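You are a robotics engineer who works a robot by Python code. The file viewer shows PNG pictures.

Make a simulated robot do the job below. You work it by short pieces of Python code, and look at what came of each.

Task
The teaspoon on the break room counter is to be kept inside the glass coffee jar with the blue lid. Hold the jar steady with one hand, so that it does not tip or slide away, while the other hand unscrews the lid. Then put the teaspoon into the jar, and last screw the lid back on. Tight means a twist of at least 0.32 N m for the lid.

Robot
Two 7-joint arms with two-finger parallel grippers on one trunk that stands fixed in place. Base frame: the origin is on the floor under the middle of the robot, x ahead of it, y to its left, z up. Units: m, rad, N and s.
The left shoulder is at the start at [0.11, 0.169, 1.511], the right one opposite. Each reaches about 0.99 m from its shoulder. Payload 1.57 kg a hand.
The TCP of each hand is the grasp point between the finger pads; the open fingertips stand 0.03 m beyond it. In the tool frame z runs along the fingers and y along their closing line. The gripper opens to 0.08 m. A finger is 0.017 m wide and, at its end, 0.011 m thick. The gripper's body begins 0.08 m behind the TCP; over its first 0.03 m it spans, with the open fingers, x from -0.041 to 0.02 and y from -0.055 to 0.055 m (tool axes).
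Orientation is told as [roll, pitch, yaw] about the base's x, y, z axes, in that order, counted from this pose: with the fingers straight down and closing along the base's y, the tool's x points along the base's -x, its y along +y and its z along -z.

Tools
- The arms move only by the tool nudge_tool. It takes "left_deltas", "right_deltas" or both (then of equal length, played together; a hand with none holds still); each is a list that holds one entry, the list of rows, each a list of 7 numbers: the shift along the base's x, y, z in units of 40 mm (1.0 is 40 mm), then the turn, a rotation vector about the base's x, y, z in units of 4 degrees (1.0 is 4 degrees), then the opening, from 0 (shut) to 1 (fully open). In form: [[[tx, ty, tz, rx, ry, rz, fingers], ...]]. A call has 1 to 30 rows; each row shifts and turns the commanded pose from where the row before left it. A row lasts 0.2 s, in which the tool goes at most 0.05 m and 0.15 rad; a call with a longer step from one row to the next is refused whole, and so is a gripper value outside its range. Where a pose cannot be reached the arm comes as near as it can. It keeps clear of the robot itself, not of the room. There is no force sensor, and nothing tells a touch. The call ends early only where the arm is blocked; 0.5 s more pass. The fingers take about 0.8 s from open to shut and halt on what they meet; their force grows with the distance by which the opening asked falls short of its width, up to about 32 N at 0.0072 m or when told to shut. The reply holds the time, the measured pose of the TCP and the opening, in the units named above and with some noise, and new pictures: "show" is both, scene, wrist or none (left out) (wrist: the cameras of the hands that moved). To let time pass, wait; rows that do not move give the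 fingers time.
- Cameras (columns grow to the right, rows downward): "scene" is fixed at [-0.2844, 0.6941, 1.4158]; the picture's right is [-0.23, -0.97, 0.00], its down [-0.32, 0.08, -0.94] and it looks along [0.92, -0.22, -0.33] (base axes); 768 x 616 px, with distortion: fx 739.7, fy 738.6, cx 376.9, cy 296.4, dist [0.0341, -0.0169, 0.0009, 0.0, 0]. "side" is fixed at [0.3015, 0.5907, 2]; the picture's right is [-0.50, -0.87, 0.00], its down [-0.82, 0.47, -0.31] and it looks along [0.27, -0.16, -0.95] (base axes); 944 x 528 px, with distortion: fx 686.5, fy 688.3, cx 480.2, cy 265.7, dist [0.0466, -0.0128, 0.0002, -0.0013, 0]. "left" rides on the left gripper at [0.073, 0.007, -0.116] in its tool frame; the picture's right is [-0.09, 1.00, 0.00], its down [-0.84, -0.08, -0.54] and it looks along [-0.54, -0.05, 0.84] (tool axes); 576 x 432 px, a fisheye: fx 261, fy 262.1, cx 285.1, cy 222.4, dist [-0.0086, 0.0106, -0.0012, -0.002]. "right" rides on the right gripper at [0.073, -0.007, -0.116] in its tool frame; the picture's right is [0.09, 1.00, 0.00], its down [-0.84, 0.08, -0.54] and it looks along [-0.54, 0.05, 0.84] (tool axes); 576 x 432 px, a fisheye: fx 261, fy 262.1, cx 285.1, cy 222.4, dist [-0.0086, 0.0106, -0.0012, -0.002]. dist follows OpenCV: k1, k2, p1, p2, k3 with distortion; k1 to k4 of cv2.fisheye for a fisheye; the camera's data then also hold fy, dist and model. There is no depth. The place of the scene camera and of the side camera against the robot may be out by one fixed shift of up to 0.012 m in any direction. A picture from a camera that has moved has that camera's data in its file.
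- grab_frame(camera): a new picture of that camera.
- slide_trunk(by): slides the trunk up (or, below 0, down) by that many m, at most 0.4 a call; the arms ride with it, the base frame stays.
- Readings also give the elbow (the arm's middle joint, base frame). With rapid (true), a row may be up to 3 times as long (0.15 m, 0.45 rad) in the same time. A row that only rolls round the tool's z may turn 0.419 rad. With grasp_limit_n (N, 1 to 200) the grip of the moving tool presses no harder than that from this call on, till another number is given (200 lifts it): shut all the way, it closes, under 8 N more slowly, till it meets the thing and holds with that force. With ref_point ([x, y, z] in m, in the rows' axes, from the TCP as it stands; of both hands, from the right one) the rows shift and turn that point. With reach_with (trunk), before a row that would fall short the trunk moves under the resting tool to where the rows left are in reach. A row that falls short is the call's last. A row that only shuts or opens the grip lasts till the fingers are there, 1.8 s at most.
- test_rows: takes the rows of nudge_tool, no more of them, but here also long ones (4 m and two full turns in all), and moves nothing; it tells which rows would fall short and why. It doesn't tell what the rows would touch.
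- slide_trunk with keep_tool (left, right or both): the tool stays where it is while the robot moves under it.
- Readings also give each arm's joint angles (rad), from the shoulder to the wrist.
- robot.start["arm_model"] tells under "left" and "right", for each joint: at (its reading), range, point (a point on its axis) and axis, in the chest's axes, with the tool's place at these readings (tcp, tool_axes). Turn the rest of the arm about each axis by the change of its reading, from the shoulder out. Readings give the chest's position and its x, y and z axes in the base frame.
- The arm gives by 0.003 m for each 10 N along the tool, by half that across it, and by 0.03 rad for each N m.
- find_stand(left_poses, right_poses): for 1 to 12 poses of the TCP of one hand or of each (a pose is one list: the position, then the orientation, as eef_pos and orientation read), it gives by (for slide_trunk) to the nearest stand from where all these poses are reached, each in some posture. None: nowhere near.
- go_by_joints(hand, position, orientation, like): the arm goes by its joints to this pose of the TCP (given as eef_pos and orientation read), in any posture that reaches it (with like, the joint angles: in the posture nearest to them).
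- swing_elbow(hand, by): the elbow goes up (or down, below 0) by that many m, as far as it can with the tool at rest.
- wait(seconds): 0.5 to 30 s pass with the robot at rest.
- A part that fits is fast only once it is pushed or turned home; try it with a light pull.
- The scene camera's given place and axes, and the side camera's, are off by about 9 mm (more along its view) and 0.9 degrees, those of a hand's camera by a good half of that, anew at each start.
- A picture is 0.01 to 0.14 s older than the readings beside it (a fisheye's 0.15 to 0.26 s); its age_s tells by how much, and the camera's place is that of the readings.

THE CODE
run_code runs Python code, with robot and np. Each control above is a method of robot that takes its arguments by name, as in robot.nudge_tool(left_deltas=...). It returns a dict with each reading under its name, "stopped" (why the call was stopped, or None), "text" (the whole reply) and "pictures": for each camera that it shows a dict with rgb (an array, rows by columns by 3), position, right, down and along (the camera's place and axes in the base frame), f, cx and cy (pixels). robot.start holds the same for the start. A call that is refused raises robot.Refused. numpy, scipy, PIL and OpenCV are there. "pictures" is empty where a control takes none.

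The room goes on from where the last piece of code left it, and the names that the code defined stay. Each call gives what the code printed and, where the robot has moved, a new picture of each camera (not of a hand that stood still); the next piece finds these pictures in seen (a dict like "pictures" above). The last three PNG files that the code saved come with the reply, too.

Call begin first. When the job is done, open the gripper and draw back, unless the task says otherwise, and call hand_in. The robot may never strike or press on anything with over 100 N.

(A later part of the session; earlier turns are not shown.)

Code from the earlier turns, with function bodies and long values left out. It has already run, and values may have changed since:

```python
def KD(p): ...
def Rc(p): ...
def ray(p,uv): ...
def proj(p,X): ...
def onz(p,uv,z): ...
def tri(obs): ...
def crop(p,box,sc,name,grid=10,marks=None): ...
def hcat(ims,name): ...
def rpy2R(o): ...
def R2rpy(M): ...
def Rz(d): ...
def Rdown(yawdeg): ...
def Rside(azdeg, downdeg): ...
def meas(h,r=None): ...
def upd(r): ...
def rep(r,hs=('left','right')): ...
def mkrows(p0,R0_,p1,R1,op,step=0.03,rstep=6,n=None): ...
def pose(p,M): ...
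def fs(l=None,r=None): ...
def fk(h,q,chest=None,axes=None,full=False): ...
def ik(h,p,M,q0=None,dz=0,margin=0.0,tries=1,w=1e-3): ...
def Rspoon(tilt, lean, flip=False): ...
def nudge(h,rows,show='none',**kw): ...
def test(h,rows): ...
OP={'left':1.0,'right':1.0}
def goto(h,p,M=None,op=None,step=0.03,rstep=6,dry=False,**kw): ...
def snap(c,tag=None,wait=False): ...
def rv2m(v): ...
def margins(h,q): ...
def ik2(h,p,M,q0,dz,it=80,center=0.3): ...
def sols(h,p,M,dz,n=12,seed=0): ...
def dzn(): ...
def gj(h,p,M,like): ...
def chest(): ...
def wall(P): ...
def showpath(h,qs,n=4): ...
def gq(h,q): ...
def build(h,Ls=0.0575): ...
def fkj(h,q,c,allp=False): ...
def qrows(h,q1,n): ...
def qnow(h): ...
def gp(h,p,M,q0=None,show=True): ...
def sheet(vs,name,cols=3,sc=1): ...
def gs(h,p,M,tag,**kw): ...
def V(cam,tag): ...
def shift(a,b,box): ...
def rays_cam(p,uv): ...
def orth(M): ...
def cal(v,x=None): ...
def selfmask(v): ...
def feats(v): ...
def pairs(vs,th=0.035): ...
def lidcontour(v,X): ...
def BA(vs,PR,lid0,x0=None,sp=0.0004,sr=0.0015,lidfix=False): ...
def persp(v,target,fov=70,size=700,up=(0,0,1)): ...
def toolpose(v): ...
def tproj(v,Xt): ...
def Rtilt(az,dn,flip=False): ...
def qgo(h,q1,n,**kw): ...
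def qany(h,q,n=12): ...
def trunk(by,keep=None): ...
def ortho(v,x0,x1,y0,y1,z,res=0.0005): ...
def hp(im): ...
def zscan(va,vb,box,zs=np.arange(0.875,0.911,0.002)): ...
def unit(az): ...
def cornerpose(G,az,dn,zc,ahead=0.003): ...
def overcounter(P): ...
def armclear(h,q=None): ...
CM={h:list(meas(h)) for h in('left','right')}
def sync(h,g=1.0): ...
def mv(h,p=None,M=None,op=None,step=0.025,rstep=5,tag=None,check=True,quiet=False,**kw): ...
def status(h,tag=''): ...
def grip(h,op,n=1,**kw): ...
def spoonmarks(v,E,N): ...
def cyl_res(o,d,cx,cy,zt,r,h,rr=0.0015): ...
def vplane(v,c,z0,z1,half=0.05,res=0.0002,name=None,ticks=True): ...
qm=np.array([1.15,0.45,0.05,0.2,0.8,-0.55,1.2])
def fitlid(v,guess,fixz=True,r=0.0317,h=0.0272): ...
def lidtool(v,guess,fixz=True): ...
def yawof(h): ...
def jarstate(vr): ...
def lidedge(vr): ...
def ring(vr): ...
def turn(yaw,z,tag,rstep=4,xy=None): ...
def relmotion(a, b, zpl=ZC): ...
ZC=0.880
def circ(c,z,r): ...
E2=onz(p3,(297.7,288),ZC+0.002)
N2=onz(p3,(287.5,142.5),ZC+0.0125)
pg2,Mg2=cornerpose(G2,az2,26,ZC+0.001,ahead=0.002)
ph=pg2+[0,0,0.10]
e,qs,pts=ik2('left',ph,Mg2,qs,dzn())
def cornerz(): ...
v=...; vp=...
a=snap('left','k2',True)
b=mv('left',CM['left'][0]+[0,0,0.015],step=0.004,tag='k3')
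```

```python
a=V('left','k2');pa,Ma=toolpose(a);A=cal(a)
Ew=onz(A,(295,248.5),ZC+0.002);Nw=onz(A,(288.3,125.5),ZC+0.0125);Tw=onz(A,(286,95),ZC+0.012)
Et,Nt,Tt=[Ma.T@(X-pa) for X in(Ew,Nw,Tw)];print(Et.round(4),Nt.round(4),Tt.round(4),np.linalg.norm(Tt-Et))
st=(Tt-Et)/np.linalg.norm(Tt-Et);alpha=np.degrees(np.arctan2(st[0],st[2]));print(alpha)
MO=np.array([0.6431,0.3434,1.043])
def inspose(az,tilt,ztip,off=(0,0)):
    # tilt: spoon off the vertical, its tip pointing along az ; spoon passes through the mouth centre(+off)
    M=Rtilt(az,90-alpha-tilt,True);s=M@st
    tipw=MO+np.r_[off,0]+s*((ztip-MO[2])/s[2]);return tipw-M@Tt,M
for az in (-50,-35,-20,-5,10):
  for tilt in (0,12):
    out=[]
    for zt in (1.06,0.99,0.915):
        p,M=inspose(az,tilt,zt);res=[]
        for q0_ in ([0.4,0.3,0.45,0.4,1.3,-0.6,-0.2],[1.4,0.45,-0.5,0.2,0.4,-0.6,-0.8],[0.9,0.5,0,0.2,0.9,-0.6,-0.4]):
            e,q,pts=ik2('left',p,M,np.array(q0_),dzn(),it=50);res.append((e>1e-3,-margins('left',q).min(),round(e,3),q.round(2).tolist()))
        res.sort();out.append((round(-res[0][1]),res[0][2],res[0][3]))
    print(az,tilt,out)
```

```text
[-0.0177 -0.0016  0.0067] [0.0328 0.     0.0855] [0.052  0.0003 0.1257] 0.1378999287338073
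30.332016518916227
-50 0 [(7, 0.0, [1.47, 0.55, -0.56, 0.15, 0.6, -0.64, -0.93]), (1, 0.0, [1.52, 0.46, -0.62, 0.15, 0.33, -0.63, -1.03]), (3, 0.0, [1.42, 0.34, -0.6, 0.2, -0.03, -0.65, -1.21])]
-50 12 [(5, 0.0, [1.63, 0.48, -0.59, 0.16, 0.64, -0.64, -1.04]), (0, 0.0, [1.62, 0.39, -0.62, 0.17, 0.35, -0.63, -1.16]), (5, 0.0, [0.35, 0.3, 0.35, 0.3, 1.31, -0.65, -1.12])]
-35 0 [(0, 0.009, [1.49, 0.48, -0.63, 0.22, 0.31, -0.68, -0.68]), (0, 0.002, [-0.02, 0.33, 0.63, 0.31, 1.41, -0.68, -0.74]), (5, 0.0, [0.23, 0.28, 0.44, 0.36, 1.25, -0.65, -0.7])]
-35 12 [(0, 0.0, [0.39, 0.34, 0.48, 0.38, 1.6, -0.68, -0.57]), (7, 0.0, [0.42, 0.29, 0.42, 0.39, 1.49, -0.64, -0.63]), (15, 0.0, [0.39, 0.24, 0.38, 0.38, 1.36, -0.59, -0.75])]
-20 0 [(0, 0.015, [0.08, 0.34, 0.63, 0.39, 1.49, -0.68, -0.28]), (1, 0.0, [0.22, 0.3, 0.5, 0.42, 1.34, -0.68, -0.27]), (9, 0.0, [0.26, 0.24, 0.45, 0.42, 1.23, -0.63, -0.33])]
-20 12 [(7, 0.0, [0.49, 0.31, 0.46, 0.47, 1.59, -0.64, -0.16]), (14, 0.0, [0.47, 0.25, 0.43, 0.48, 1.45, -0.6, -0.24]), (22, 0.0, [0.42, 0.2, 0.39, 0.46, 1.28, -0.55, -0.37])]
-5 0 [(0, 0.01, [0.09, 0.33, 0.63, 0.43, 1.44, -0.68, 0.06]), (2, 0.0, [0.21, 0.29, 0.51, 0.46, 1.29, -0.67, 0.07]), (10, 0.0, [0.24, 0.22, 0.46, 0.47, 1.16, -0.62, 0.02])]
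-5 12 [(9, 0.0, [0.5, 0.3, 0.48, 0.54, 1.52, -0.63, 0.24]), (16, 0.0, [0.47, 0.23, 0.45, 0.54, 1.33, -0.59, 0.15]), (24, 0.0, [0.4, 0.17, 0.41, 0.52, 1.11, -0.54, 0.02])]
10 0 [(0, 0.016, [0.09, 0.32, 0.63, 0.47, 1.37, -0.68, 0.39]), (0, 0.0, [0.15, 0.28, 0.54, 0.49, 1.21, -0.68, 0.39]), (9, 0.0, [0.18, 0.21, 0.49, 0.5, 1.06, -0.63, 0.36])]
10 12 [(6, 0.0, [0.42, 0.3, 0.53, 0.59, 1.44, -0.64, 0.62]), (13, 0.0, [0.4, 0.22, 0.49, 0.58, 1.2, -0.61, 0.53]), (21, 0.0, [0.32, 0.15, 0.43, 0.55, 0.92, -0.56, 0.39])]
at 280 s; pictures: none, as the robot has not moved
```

```python
for az in (-60,-75,-90,-110,110,130):
    out=[]
    for tilt,zt in ((10,1.06),(0,1.06),(0,0.99),(0,0.93),(-13,0.90)):
        p,M=inspose(az,tilt,zt);res=[]
        for q0_ in ([1.4,0.5,-0.5,0.1,0.6,-0.6,np.radians(az-10)],[-0.6,0.5,0.5,0.1,-0.5,-0.6,np.radians(az-20)]):
            e,q,pts=ik2('left',p,M,np.array(q0_),dzn(),it=50);res.append((e>1e-3,-margins('left',q).min(),round(e,3),q.round(2).tolist()))
        res.sort();out.append((round(-res[0][1]),res[0][2],res[0][3]))
    print(az);[print('   ',o) for o in out]
```

```text
-60
    (8, 0.0, [1.44, 0.55, -0.45, 0.1, 0.83, -0.63, -1.25])
    (6, 0.0, [1.35, 0.58, -0.46, 0.11, 0.72, -0.64, -1.15])
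    (12, 0.0, [1.41, 0.53, -0.53, 0.1, 0.55, -0.61, -1.22])
    (9, 0.0, [1.43, 0.48, -0.55, 0.08, 0.41, -0.58, -1.3])
    (7, 0.0, [1.36, 0.49, -0.57, 0.07, 0.2, -0.57, -1.24])
-75
    (2, 0.0, [0.94, 0.62, -0.14, -0.01, 0.8, -0.67, -1.71])
    (3, 0.0, [1.07, 0.62, -0.29, 0.04, 0.75, -0.66, -1.52])
    (9, 0.0, [1.14, 0.57, -0.35, 0.04, 0.65, -0.63, -1.57])
    (15, 0.0, [1.15, 0.53, -0.36, 0.03, 0.56, -0.59, -1.63])
    (17, 0.0, [1.18, 0.52, -0.45, 0.04, 0.3, -0.58, -1.54])
-90
    (0, 0.067, [0.76, 0.63, -0.06, -0.07, 0.7, -0.68, -2.03])
    (0, 0.012, [0.74, 0.65, -0.1, -0.02, 0.6, -0.68, -1.9])
    (0, 0.002, [0.55, 0.59, 0.02, -0.0, 0.48, -0.68, -2.0])
    (4, 0.002, [0.54, 0.55, 0.03, 0.01, 0.47, -0.66, -2.04])
    (16, 0.0, [0.95, 0.55, -0.31, 0.01, 0.33, -0.59, -1.85])
-110
    (0, 0.161, [0.72, 0.64, -0.1, -0.13, 0.63, -0.68, -2.34])
    (0, 0.051, [0.56, 0.65, -0.01, -0.05, 0.45, -0.68, -2.28])
    (0, 0.054, [0.78, 0.6, -0.17, -0.02, 0.56, -0.68, -2.22])
    (0, 0.051, [0.34, 0.57, 0.13, -0.02, 0.37, -0.68, -2.42])
    (8, 0.003, [0.44, 0.54, 0.01, 0.02, 0.22, -0.64, -2.33])
110
    (3, 0.0, [-0.37, 0.61, 0.18, 0.0, -0.83, -0.67, 1.66])
    (3, 0.0, [-0.46, 0.62, 0.31, 0.04, -0.75, -0.66, 1.49])
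    (10, 0.0, [-0.55, 0.57, 0.38, 0.05, -0.65, -0.62, 1.53])
    (15, 0.0, [-0.57, 0.53, 0.4, 0.04, -0.55, -0.59, 1.59])
    (17, 0.0, [-0.59, 0.52, 0.48, 0.05, -0.29, -0.58, 1.5])
130
    (0, 0.091, [-0.14, 0.63, 0.08, -0.09, -0.71, -0.68, 2.09])
    (0, 0.019, [-0.1, 0.65, 0.1, -0.02, -0.58, -0.68, 1.96])
    (0, 0.012, [0.19, 0.61, -0.09, -0.02, -0.42, -0.68, 2.12])
    (3, 0.008, [0.18, 0.56, -0.08, -0.0, -0.44, -0.66, 2.14])
    (15, 0.0, [-0.28, 0.55, 0.29, 0.01, -0.33, -0.59, 1.93])
at 280 s; pictures: none, as the robot has not moved
```

```python
AZI=-63
pI,MI=inspose(AZI,6,1.065)
e,qI,pts=ik2('left',pI,MI,np.array([1.38,0.56,-0.43,0.1,0.8,-0.63,-1.25]),dzn());print(e,qI.round(2),margins('left',qI).round(0))
pI0=pI+np.array([-0.05,0.12,0.0]);e,qI0,pts=ik2('left',pI0,MI,qI,dzn());print(e,qI0.round(2),margins('left',qI0).round(0))
def showspoon(qs,n=4):
    for a,b in zip(qs[:-1],qs[1:]):
        for s in np.linspace(0,1,n+1)[1:]:
            q=np.array(a)*(1-s)+np.array(b)*s;P,M,_,pts=fkj('left',q,chest());T=P+M@Tt
            print(q.round(2),'tcp',P.round(2),'tip',T.round(2),'wall',round(wall(T),2),'dir',(M@st).round(2))
        print()
qs1=np.array([1.3,0.115,0.169,0.449,1.10,-0.417,2.466])
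qm2=np.array([1.4,0.36,-0.1,0.28,1.0,-0.58,1.0])
showspoon([qs1,qm2,qI0,qI])
```

```text
3.405915128751078e-16 [ 1.34  0.58 -0.42  0.09  0.82 -0.64 -1.27] [ 64.  11.  24.  88. 117.   7.  99.]
5.346080573209747e-12 [ 1.08  0.63 -0.11 -0.01  0.73 -0.68 -1.71] [ 79.   3.  59.  67. 122.   1.  74.]
[ 1.33  0.18  0.1   0.41  1.08 -0.46  2.1 ] tcp [0.42 0.68 1.04] tip [0.56 0.72 1.03] wall 0.18 dir [0.98 0.2  0.08]
[ 1.35  0.24  0.03  0.36  1.05 -0.5   1.73] tcp [0.46 0.69 1.08] tip [0.59 0.69 1.07] wall 0.17 dir [ 1.   -0.07  0.03]
[ 1.37  0.3  -0.03  0.32  1.02 -0.54  1.37] tcp [0.5  0.68 1.13] tip [0.63 0.64 1.11] wall 0.18 dir [ 0.93 -0.35 -0.07]
[ 1.4   0.36 -0.1   0.28  1.   -0.58  1.  ] tcp [0.53 0.65 1.17] tip [0.64 0.58 1.13] wall 0.22 dir [ 0.77 -0.59 -0.23]

[ 1.32  0.43 -0.1   0.21  0.93 -0.6   0.32] tcp [0.56 0.62 1.17] tip [0.64 0.54 1.09] wall 0.25 dir [ 0.46 -0.67 -0.58]
[ 1.24  0.49 -0.1   0.14  0.86 -0.63 -0.35] tcp [0.58 0.58 1.17] tip [0.62 0.52 1.06] wall 0.28 dir [ 0.16 -0.53 -0.83]
[ 1.16  0.56 -0.11  0.07  0.8  -0.65 -1.03] tcp [0.58 0.54 1.18] tip [0.6  0.5  1.05] wall 0.3 dir [ 0.02 -0.28 -0.96]
[ 1.08  0.63 -0.11 -0.01  0.73 -0.68 -1.71] tcp [0.57 0.5  1.2 ] tip [0.59 0.47 1.06] wall 0.34 dir [ 0.06 -0.09 -0.99]

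[ 1.15  0.62 -0.19  0.02  0.75 -0.67 -1.6 ] tcp [0.59 0.48 1.19] tip [0.6  0.45 1.06] wall 0.34 dir [ 0.04 -0.07 -1.  ]
[ 1.21  0.6  -0.26  0.04  0.78 -0.66 -1.49] tcp [0.6  0.45 1.19] tip [0.62 0.42 1.06] wall 0.35 dir [ 0.04 -0.06 -1.  ]
[ 1.28  0.59 -0.34  0.06  0.8  -0.65 -1.38] tcp [0.62 0.41 1.19] tip [0.63 0.39 1.06] wall 0.36 dir [ 0.04 -0.06 -1.  ]
[ 1.34  0.58 -0.42  0.09  0.82 -0.64 -1.27] tcp [0.62 0.38 1.2 ] tip [0.64 0.35 1.06] wall 0.38 dir [ 0.06 -0.09 -0.99]
at 280 s; pictures: none, as the robot has not moved
```

```python
showspoon([qm2,qI],6)
mv('left',CM['left'][0]+[0,0,0.085],step=0.012)
gq('left',qm2);v1=snap('left','m1',True)
gq('left',0.4*qm2+0.6*qI);v2=snap('left','m2',True);status('right')
hcat([crop(x,(220,60,380,300),3,None) for x in (b,v1,v2)],'a.png')
```

```text
[ 1.39  0.4  -0.15  0.25  0.97 -0.59  0.62] tcp [0.57 0.61 1.19] tip [0.66 0.53 1.13] wall 0.24 dir [ 0.59 -0.69 -0.41]
[ 1.38  0.43 -0.21  0.22  0.94 -0.6   0.24] tcp [0.6  0.57 1.21] tip [0.67 0.48 1.13] wall 0.27 dir [ 0.4 -0.7 -0.6]
[ 1.37  0.47 -0.26  0.18  0.91 -0.61 -0.14] tcp [0.62 0.52 1.22] tip [0.67 0.44 1.12] wall 0.3 dir [ 0.23 -0.6  -0.76]
[ 1.36  0.51 -0.31  0.15  0.88 -0.62 -0.52] tcp [0.63 0.47 1.22] tip [0.66 0.4  1.1 ] wall 0.33 dir [ 0.11 -0.44 -0.89]
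[ 1.35  0.54 -0.36  0.12  0.85 -0.63 -0.9 ] tcp [0.63 0.42 1.21] tip [0.65 0.37 1.09] wall 0.36 dir [ 0.06 -0.26 -0.97]
[ 1.34  0.58 -0.42  0.09  0.82 -0.64 -1.27] tcp [0.62 0.38 1.2 ] tip [0.64 0.35 1.06] wall 0.38 dir [ 0.06 -0.09 -0.99]

 left [0.3958 0.6622 0.9998] err mm [-0.4  0.1 -0.5] deg [-0.19  0.29  0.38] open 0.0078 q [1.297, 0.117, 0.176, 0.447, 1.107, -0.417, 2.471] dz -0.076 clr 0.138
left pos [0.5303, 0.6461, 1.1696] rpy [-61.88, 18.79, 91.79] open 0.0078 q [1.319, 0.358, -0.031, 0.29, 1.079, -0.581, 1.023] elb [0.2202, 0.5325, 1.1863]
t 284.4 stopped None
left pos [0.6282, 0.487, 1.219] rpy [-39.13, -37.59, 15.18] open 0.0078 q [1.386, 0.497, -0.302, 0.162, 0.901, -0.616, -0.361] elb [0.3183, 0.5091, 1.298]
t 287.4 stopped None
 right [0.6424 0.3413 0.9375] err mm [0.1 1.4 2.5] deg [ 0.23 -0.13 -0.07] open 0.0754 q [-0.948, 0.257, 0.126, 0.098, -0.248, 0.112, -2.733] dz -0.078 clr 0.019
at 288 s; pictures: scene, left, side, a.png
```

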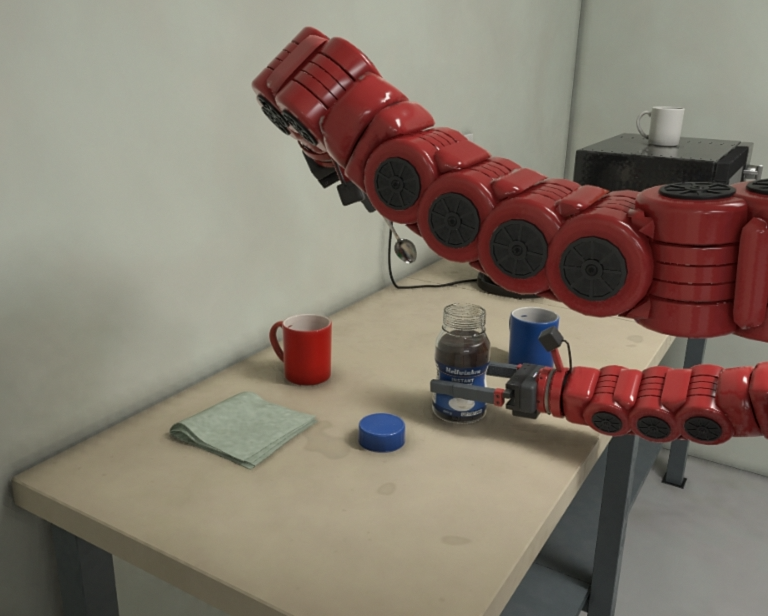

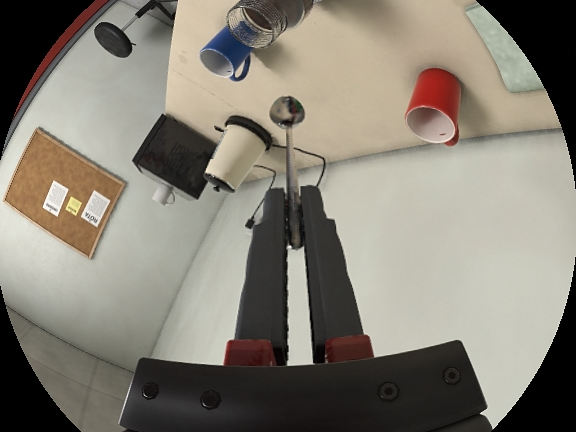

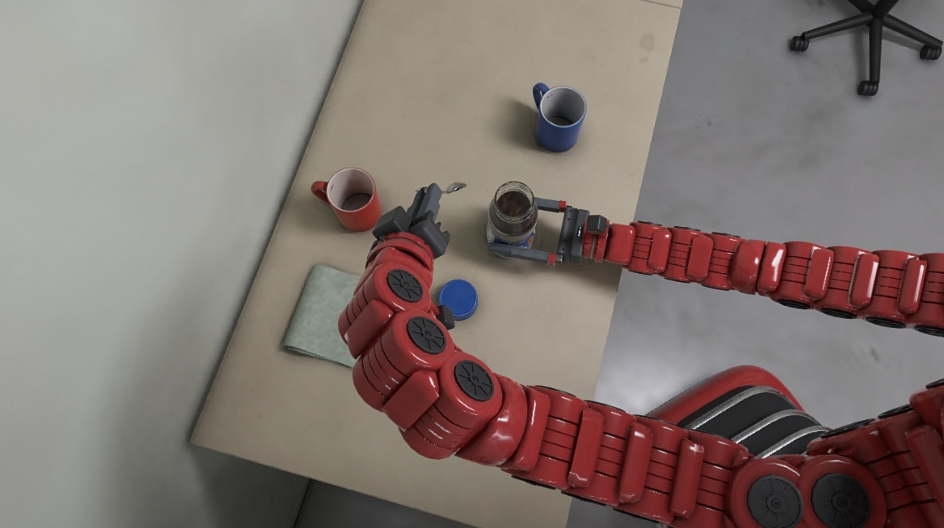

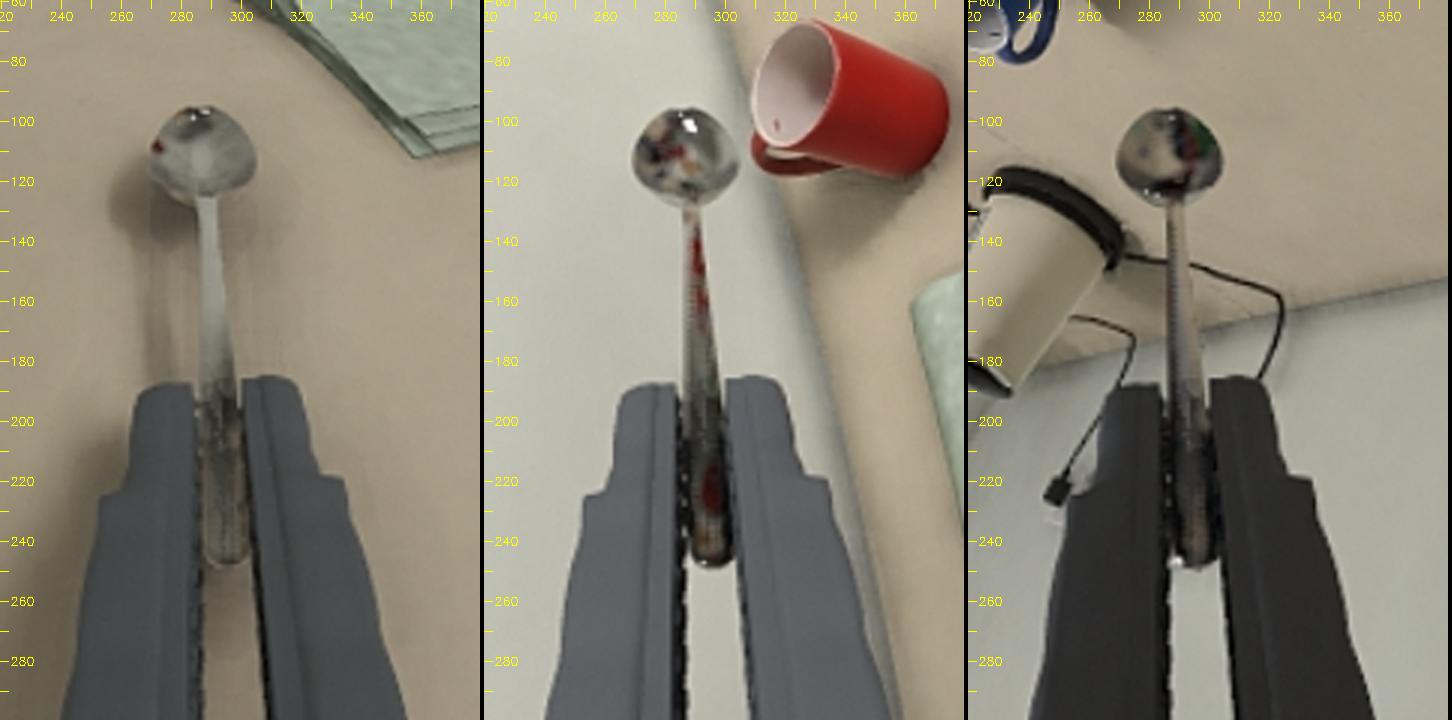

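```python
gj('left',pI,MI,qI);CM['left']=[pI.copy(),MI.copy()]
v=snap('left','i0',True);status('left');status('right');vs=snap('scene','i0');vd=snap('side','i0')
hcat([crop(v,(220,50,380,260),4,None,marks=proj(cal(v),circ(MO,1.043,0.0285))),crop(vs,(400,190,530,360),5,None)],'a.png')
```

```text
left pos [0.6277, 0.3758, 1.1961] rpy [0.11, -36.1, -63.03] open 0.0078 q [1.335, 0.581, -0.414, 0.091, 0.822, -0.644, -1.265] elb [0.3722, 0.4542, 1.3555]
t 289.7 stopped None
 left [0.6277 0.3759 1.1964] err mm [ 0.9  1.6 -0.7] deg [0.16 0.08 0.09] open 0.0078 q [1.335, 0.581, -0.414, 0.089, 0.824, -0.644, -1.264] dz -0.074 clr 0.372
 right [0.6422 0.3413 0.9375] err mm [-0.1  1.4  2.5] deg [ 0.2  -0.07 -0.07] open 0.0754 q [-0.932, 0.26, 0.117, 0.091, -0.244, 0.117, -2.751] dz -0.074 clr 0.019
at 290 s; pictures: scene, left, side, a.png
```

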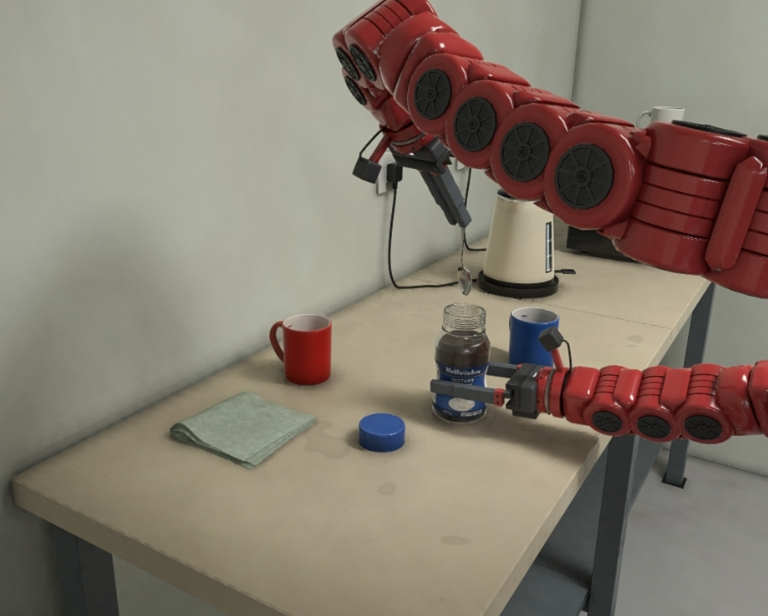

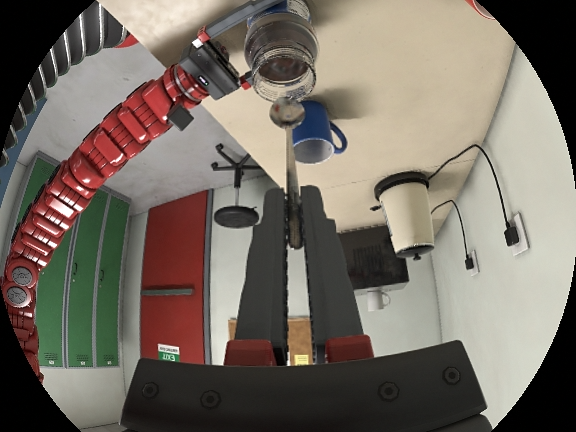

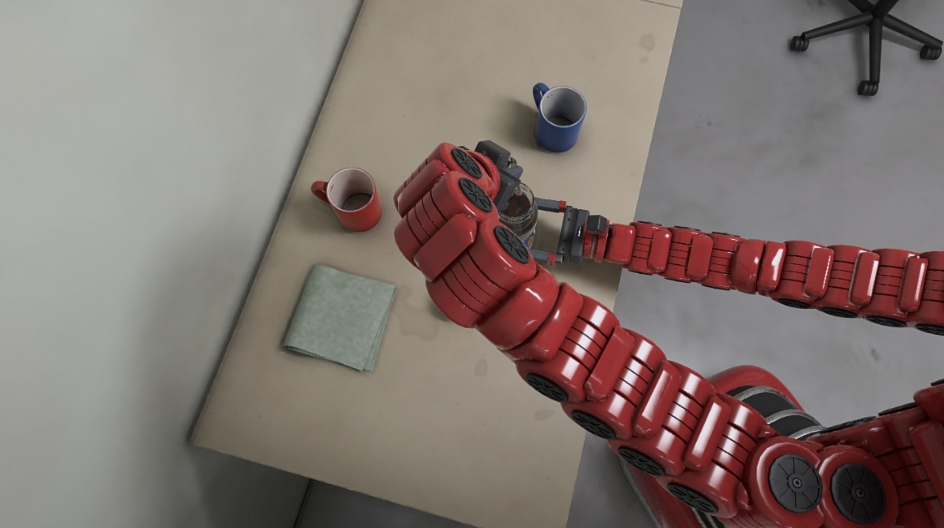

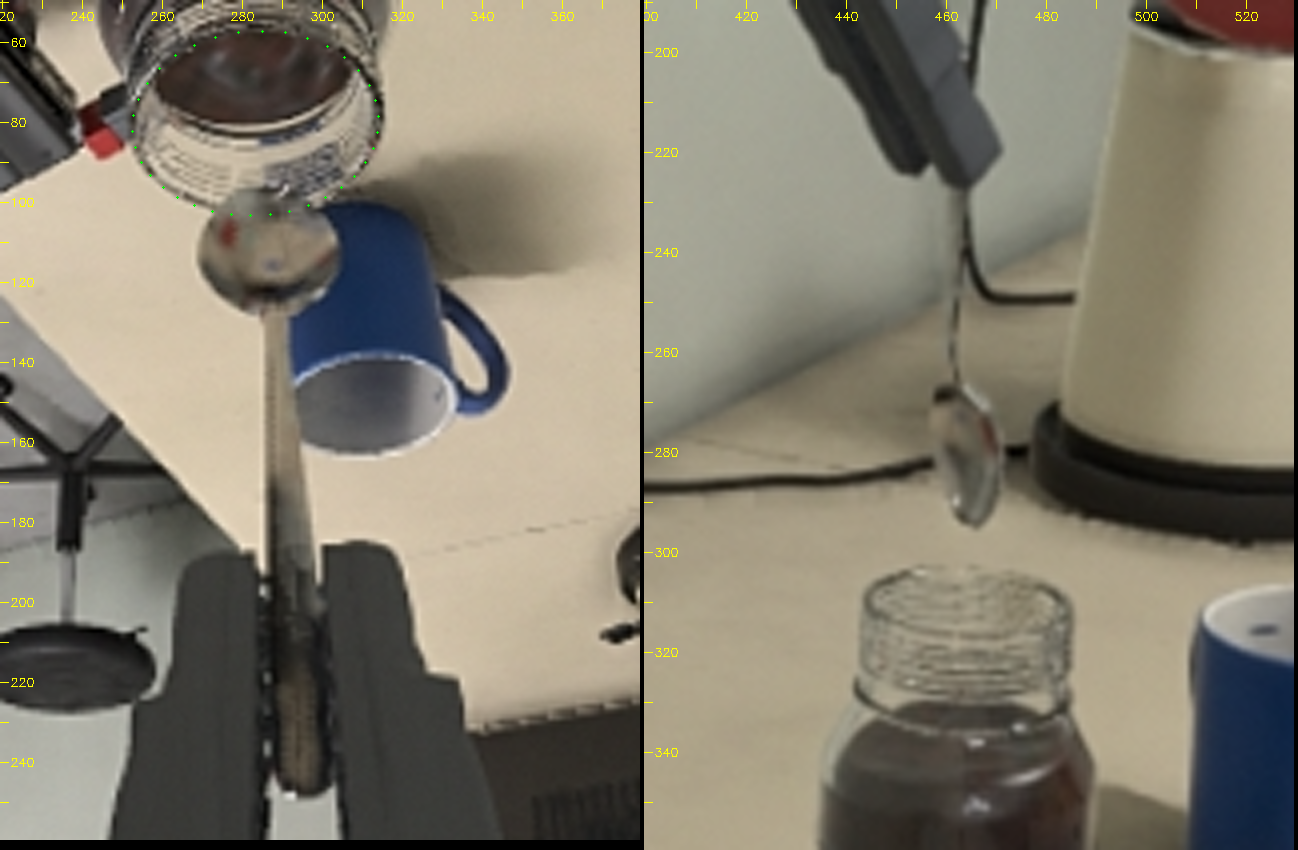

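```python
ims=[];ims2=[]
for tilt,zt in ((2,1.01),(1,0.997),(0,0.987)):
    p,M=inspose(AZI,tilt,zt);v=mv('left',p,M,step=0.008 if zt>1 else 0.004,tag='i%.3f'%zt);vr=snap('right','i%.3f'%zt)
    ims.append(crop(v,(220,50,380,260),3,None));ims2.append(crop(vr,(200,0,400,130),2.5,None))
hcat(ims,'a.png');hcat(ims2,'b.png');status('right')
```

```text
i1.010 left [0.6327 0.3649 1.145 ] err mm [-0.5  1.7  1. ] deg [ 0.07  0.03 -0.03] open 0.0078 q [1.386, 0.578, -0.487, 0.063, 0.724, -0.6, -1.306] dz -0.078 clr 0.366
i0.997 left [0.6342 0.3606 1.1307] err mm [-0.1 -0.9 -0.7] deg [-0.07 -0.26 -0.14] open 0.0078 q [1.401, 0.576, -0.508, 0.056, 0.696, -0.588, -1.312] dz -0.078 clr 0.364
i0.987 left [0.6359 0.3598 1.122 ] err mm [ 0.8 -0.4  0.3] deg [ 0.05  0.08 -0.11] open 0.0078 q [1.388, 0.581, -0.51, 0.045, 0.681, -0.578, -1.323] dz -0.078 clr 0.367
 right [0.6423 0.3415 0.9375] err mm [0.  1.6 2.5] deg [ 0.15 -0.04  0.04] open 0.0754 q [-0.935, 0.257, 0.119, 0.098, -0.255, 0.11, -2.737] dz -0.078 clr 0.018
at 296 s; pictures: scene, left, side, a.png, b.png
```

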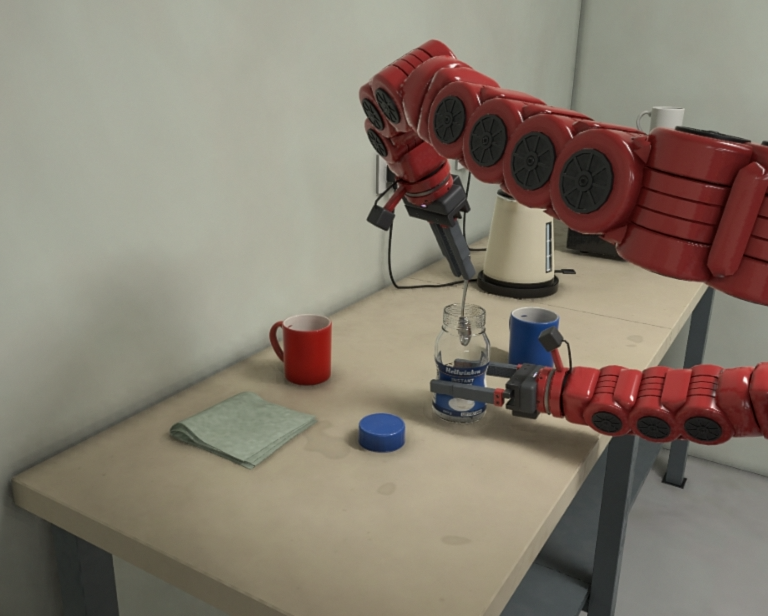

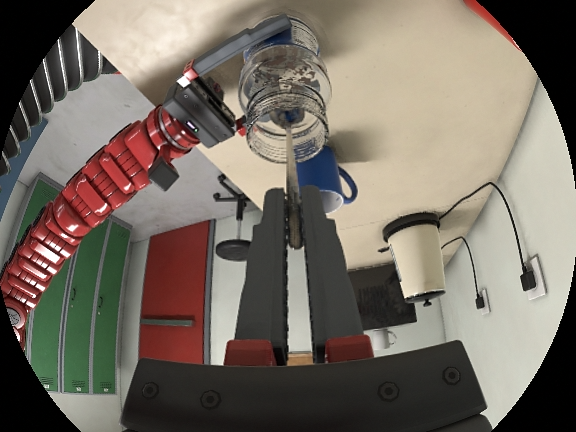

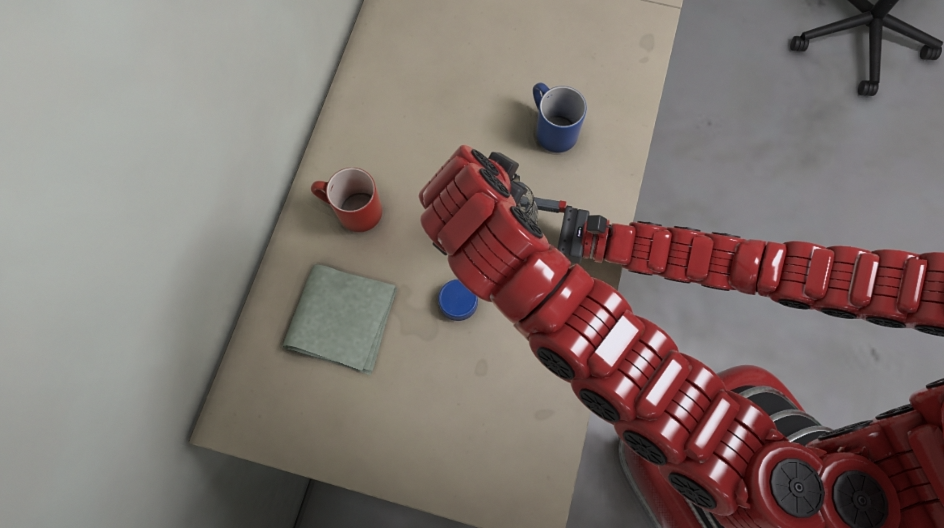

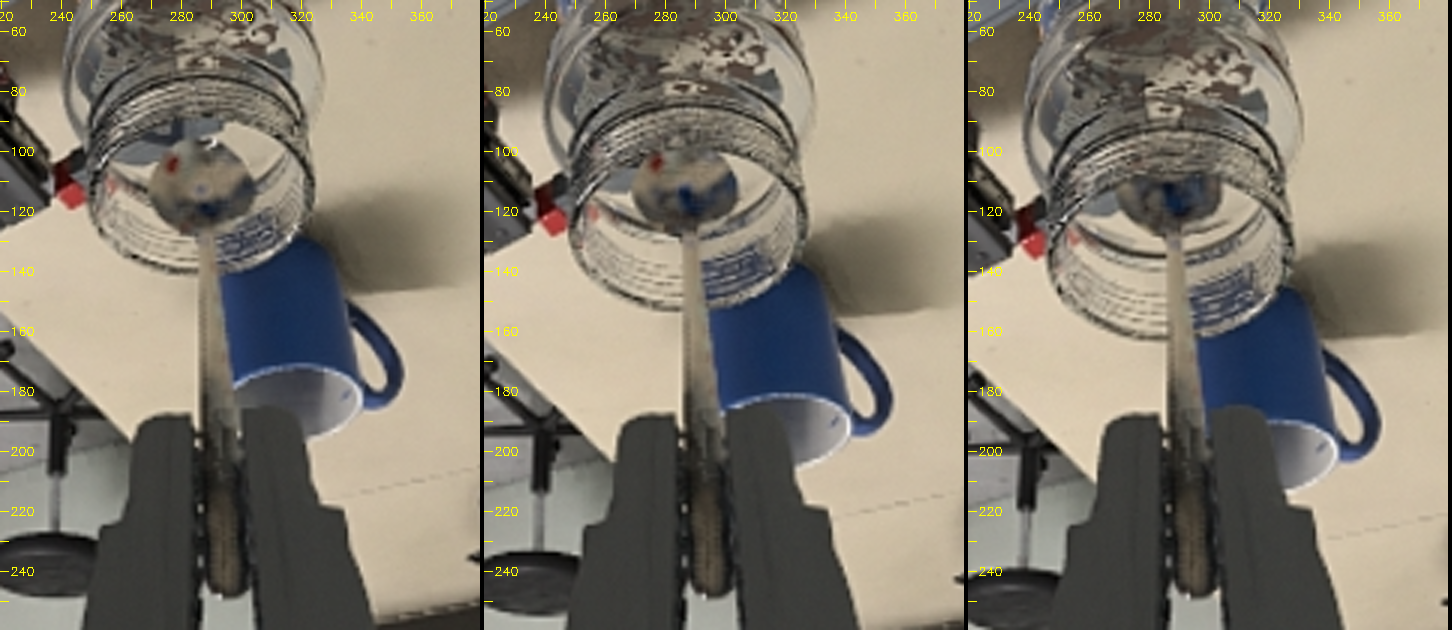

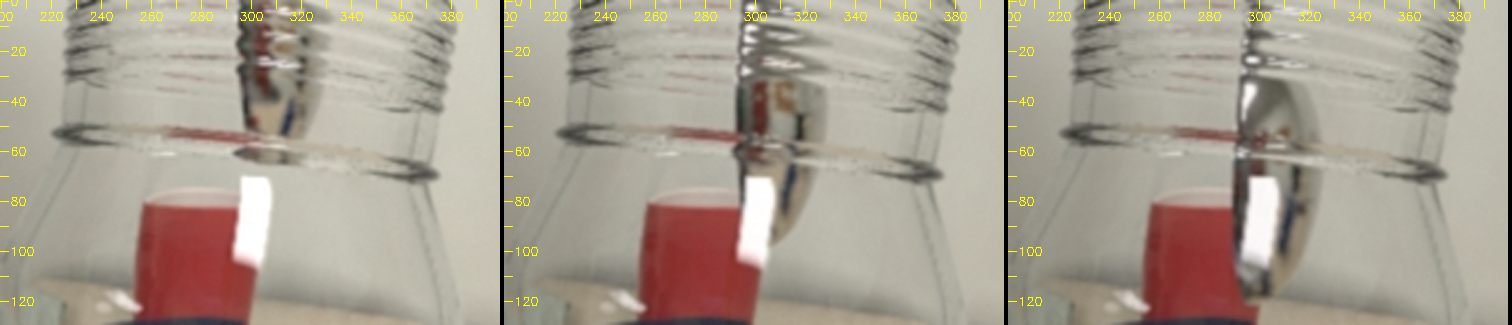

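```python
def fingerpts(g):
    P=[]
    for z in np.arange(-0.06,0.0305,0.002):
        t=0.0115 if z>0.006 else 0.0165
        for x in(-0.009,0.009):
            for s in(-1,1): P.append([x,s*(g/2+t),z])
    return np.array(P)
def insclear(p,M,g):
    F=p+fingerpts(g)@M.T;r=np.hypot(*(F[:,:2]-MO[:2]).T)
    d=np.where(F[:,2]<MO[2]+0.001,0.0265-r,np.hypot(np.maximum(0.0265-r,0),F[:,2]-MO[2]-0.001))
    T=p+M@Tt;return round(d.min()*1e3,1),round(np.hypot(*(T[:2]-MO[:2]))*1e3,1),round(F[:,2].min(),3)
for tilt in (0,-6,-10,-14):
  for off in (0.002,0.005,0.008):
    print(tilt,off,[(zt,)+tuple(map(float,insclear(*inspose(AZI,tilt,zt,off*unit(AZI)[:2]),0.014)[:2])) for zt in (0.93,0.92,0.91,0.90)])
p,M=inspose(AZI,0,0.945,0.003*unit(AZI)[:2]);v=mv('left',p,M,step=0.008,tag='i945')
```

```text
0 0.002 [(0.93, 1.7, 2.5), (0.92, -1.9, 2.6), (0.91, -9.9, 2.7), (0.9, -13.8, 2.7)]
0 0.005 [(0.93, 3.3, 5.2), (0.92, 0.1, 5.3), (0.91, -7.7, 5.3), (0.9, -11.5, 5.3)]
0 0.008 [(0.93, 3.3, 8.1), (0.92, 1.7, 8.2), (0.91, -5.8, 8.2), (0.9, -9.3, 8.2)]
-6 0.002 [(0.93, 2.1, 10.0), (0.92, -1.3, 11.0), (0.91, -8.6, 12.1), (0.9, -13.1, 13.2)]
-6 0.005 [(0.93, 3.8, 7.0), (0.92, 0.7, 8.1), (0.91, -6.5, 9.1), (0.9, -10.8, 10.2)]
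-6 0.008 [(0.93, 3.3, 4.2), (0.92, 2.3, 5.2), (0.91, -4.7, 6.2), (0.9, -8.7, 7.3)]
-10 0.002 [(0.93, 2.1, 18.0), (0.92, -1.4, 19.8), (0.91, -8.7, 21.5), (0.9, -12.7, 23.3)]
-10 0.005 [(0.93, 3.7, 15.0), (0.92, 0.6, 16.8), (0.91, -6.7, 18.5), (0.9, -10.5, 20.3)]
-10 0.008 [(0.93, 3.4, 12.0), (0.92, 2.4, 13.8), (0.91, -4.8, 15.6), (0.9, -8.3, 17.3)]
-14 0.002 [(0.93, 1.9, 26.2), (0.92, -1.7, 28.7), (0.91, -9.1, 31.2), (0.9, -13.1, 33.7)]
-14 0.005 [(0.93, 3.5, 23.2), (0.92, 0.3, 25.7), (0.91, -7.0, 28.2), (0.9, -10.8, 30.7)]
-14 0.008 [(0.93, 3.7, 20.2), (0.92, 2.1, 22.7), (0.91, -5.1, 25.2), (0.9, -8.7, 27.7)]
i945 left [0.6383 0.3584 1.0802] err mm [1.4 0.6 0.5] deg [ 0.08  0.26 -0.31] open 0.0078 q [1.396, 0.562, -0.525, 0.026, 0.623, -0.546, -1.374] dz -0.078 clr 0.332
at 299 s; pictures: scene, left, side
```

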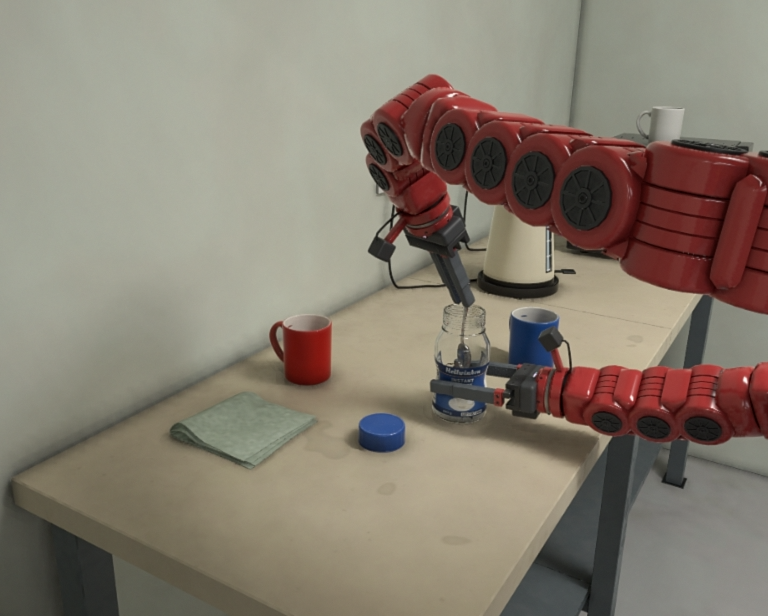

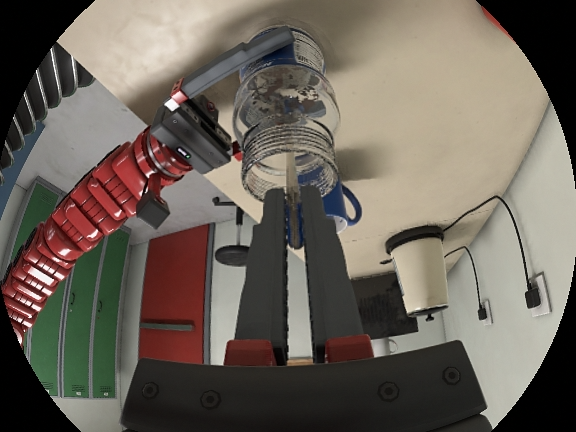

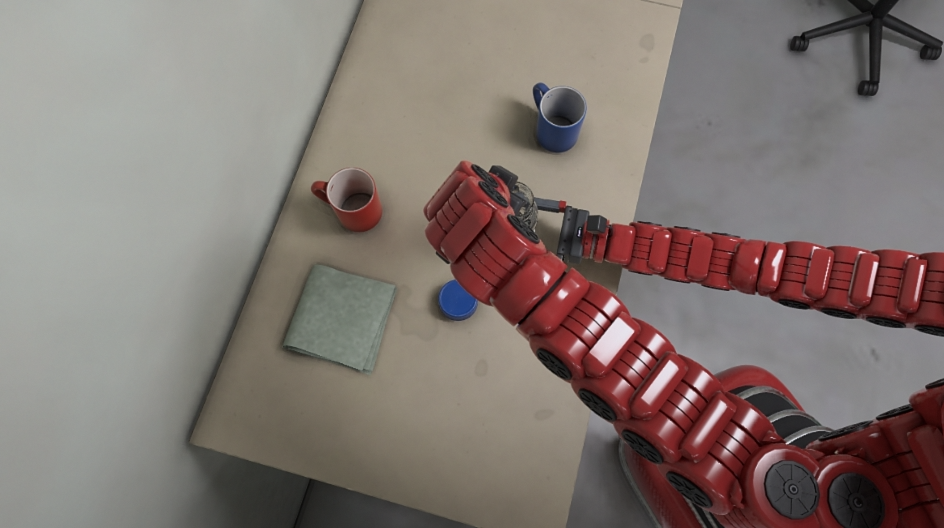

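```python
p,M=inspose(AZI,-8,0.94,0.008*unit(AZI)[:2]);mv('left',p,M,step=0.005,rstep=2)
p,M=inspose(AZI,-8,0.922,0.009*unit(AZI)[:2]);print(insclear(p,M,0.008),insclear(p,M,0.013))
v=mv('left',p,M,step=0.004,tag='i922');status('right');vr=snap('right','i922');vs=snap('scene','i922')
hcat([crop(v,(210,80,390,280),4,None,marks=proj(cal(v),circ(MO,1.043,0.0285))),crop(vs,(415,260,515,430),5,None)],'a.png');crop(vr,(150,0,430,330),3,'b.png');
```

```text
left [0.6406 0.3495 1.0759] err mm [-0.7  0.1 -0.1] deg [-0.32 -0.04 -0.18] open 0.0078 q [1.349, 0.564, -0.545, 0.038, 0.49, -0.559, -1.283] dz -0.078 clr 0.339
(np.float64(5.8), np.float64(8.2), np.float64(1.027)) (np.float64(3.7), np.float64(8.2), np.float64(1.027))
i922 left [0.6423 0.3495 1.0578] err mm [ 1.5 -1.4 -0.2] deg [-0.27 -0.14 -0.14] open 0.0078 q [1.349, 0.557, -0.546, 0.026, 0.469, -0.541, -1.306] dz -0.078 clr 0.321
 right [0.6412 0.3427 0.9378] err mm [-1.1  2.8  2.8] deg [ 0.29 -0.14  0.04] open 0.075 q [-0.979, 0.26, 0.143, 0.093, -0.23, 0.115, -2.726] dz -0.078 clr 0.021
at 303 s; pictures: scene, left, side, a.png, b.png
```

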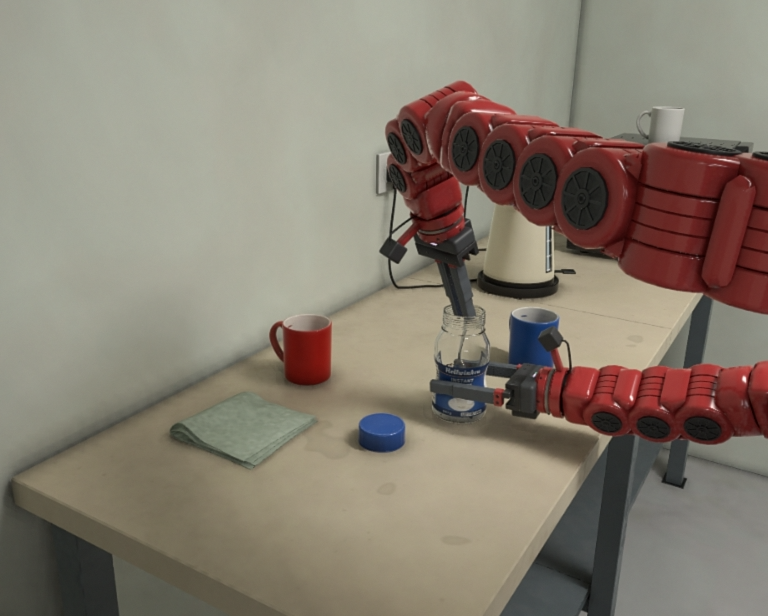

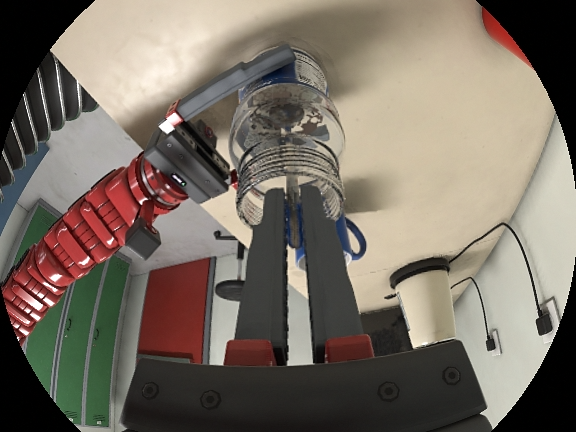

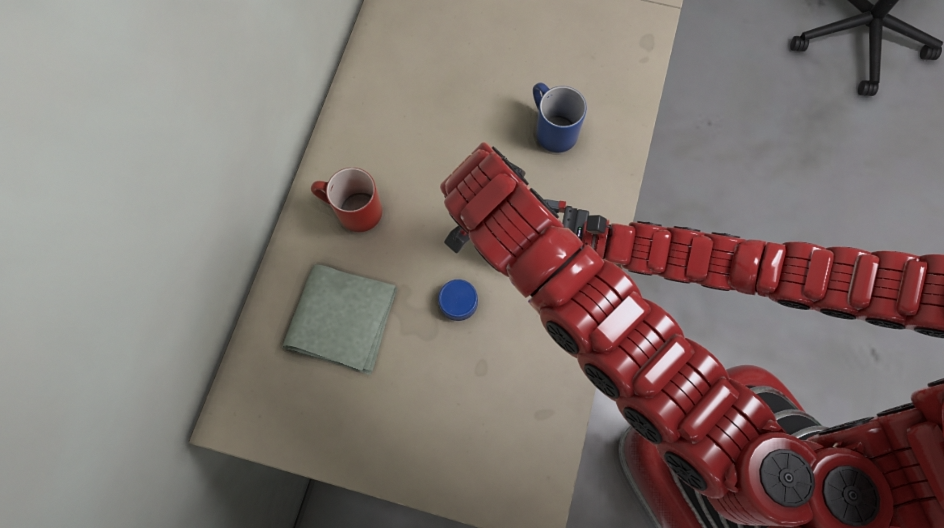

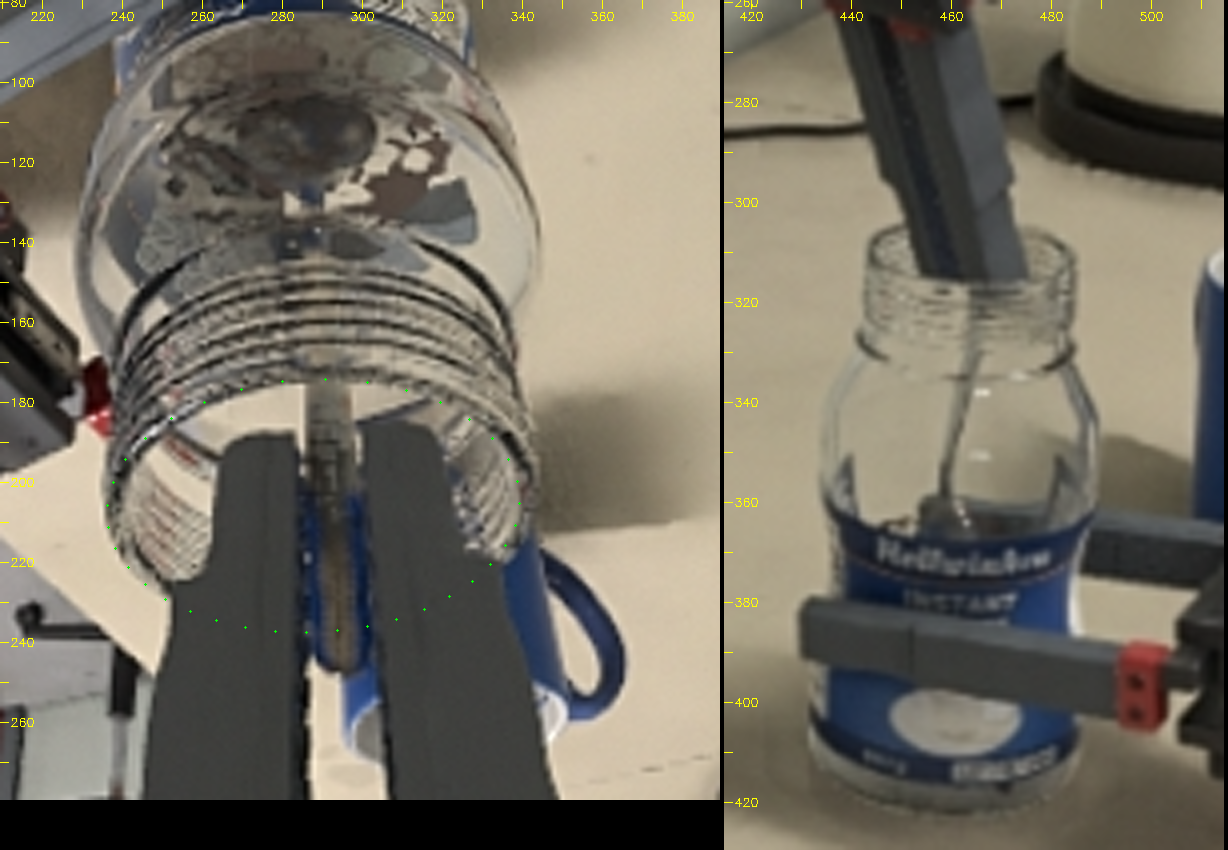

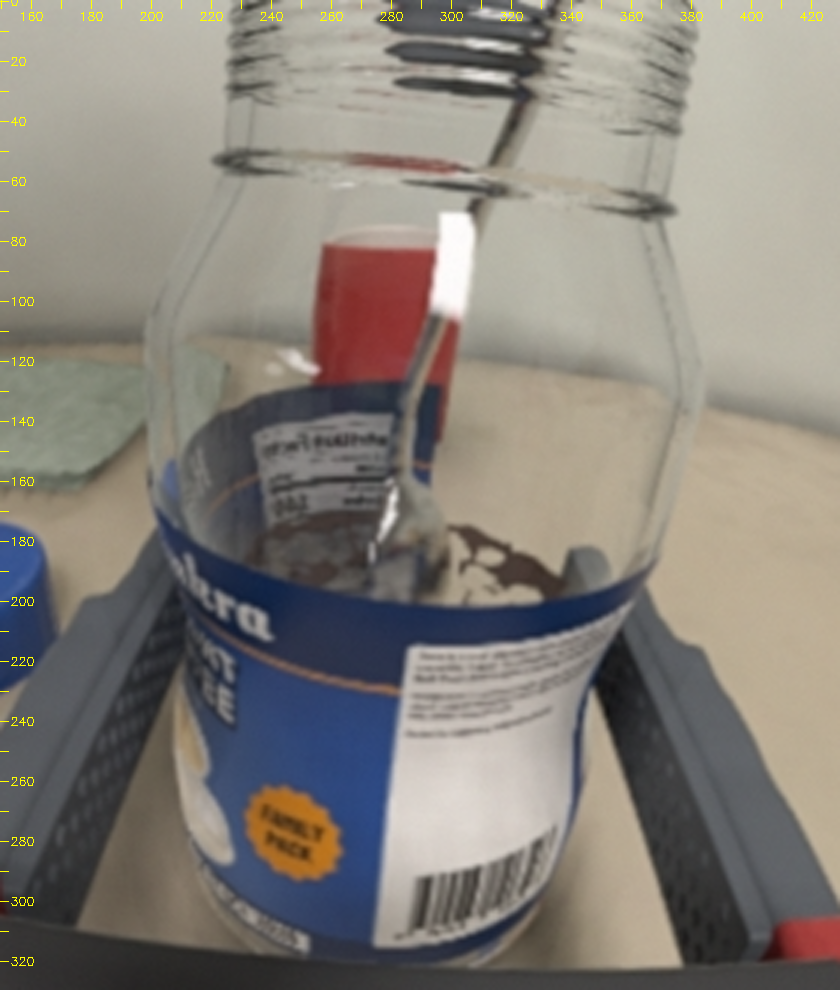

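```python
grip('left',0.165,3);upd(robot.wait(seconds=1.0))
vr=snap('right','drop');vs=snap('scene','drop')
p,M=CM['left'];mv('left',p-0.02*M[:,2]+[0,0,0.025],step=0.006)
v=mv('left',[0.645,0.345,1.10],Rdown(AZI),step=0.01,rstep=3,tag='out');status('right')
vr2=snap('right','out');vs2=snap('scene','out')
hcat([crop(vs,(415,260,515,430),5,None),crop(vs2,(415,260,515,430),5,None)],'a.png');hcat([crop(vr,(180,0,400,330),2.5,None),crop(vr2,(180,0,400,330),2.5,None)],'b.png')
```

```text
left [0.642  0.3497 1.0576] err mm [ 1.2 -1.2 -0.4] deg [-0.32 -0.04 -0.18] open 0.0125 q [1.349, 0.557, -0.546, 0.026, 0.469, -0.541, -1.307] dz -0.078 clr 0.321
 left [0.6397 0.3568 1.1013] err mm [ 2.3 -0.8 -0.2] deg [-0.32 -0.04 -0.18] open 0.0125 q [1.34, 0.562, -0.525, 0.063, 0.497, -0.592, -1.26] dz -0.078 clr 0.356
out left [0.6464 0.3447 1.0984] err mm [ 1.4 -0.3 -1.6] deg [-0.05  0.1   0.03] open 0.0125 q [1.098, 0.593, -0.511, 0.051, 0.188, -0.627, -1.126] dz -0.074 clr 0.376
 right [0.6413 0.3426 0.9379] err mm [-1.   2.7  2.9] deg [ 0.33 -0.19  0.04] open 0.075 q [-0.963, 0.264, 0.133, 0.084, -0.227, 0.124, -2.747] dz -0.074 clr 0.021
at 312 s; pictures: scene, left, side, a.png, b.png
```

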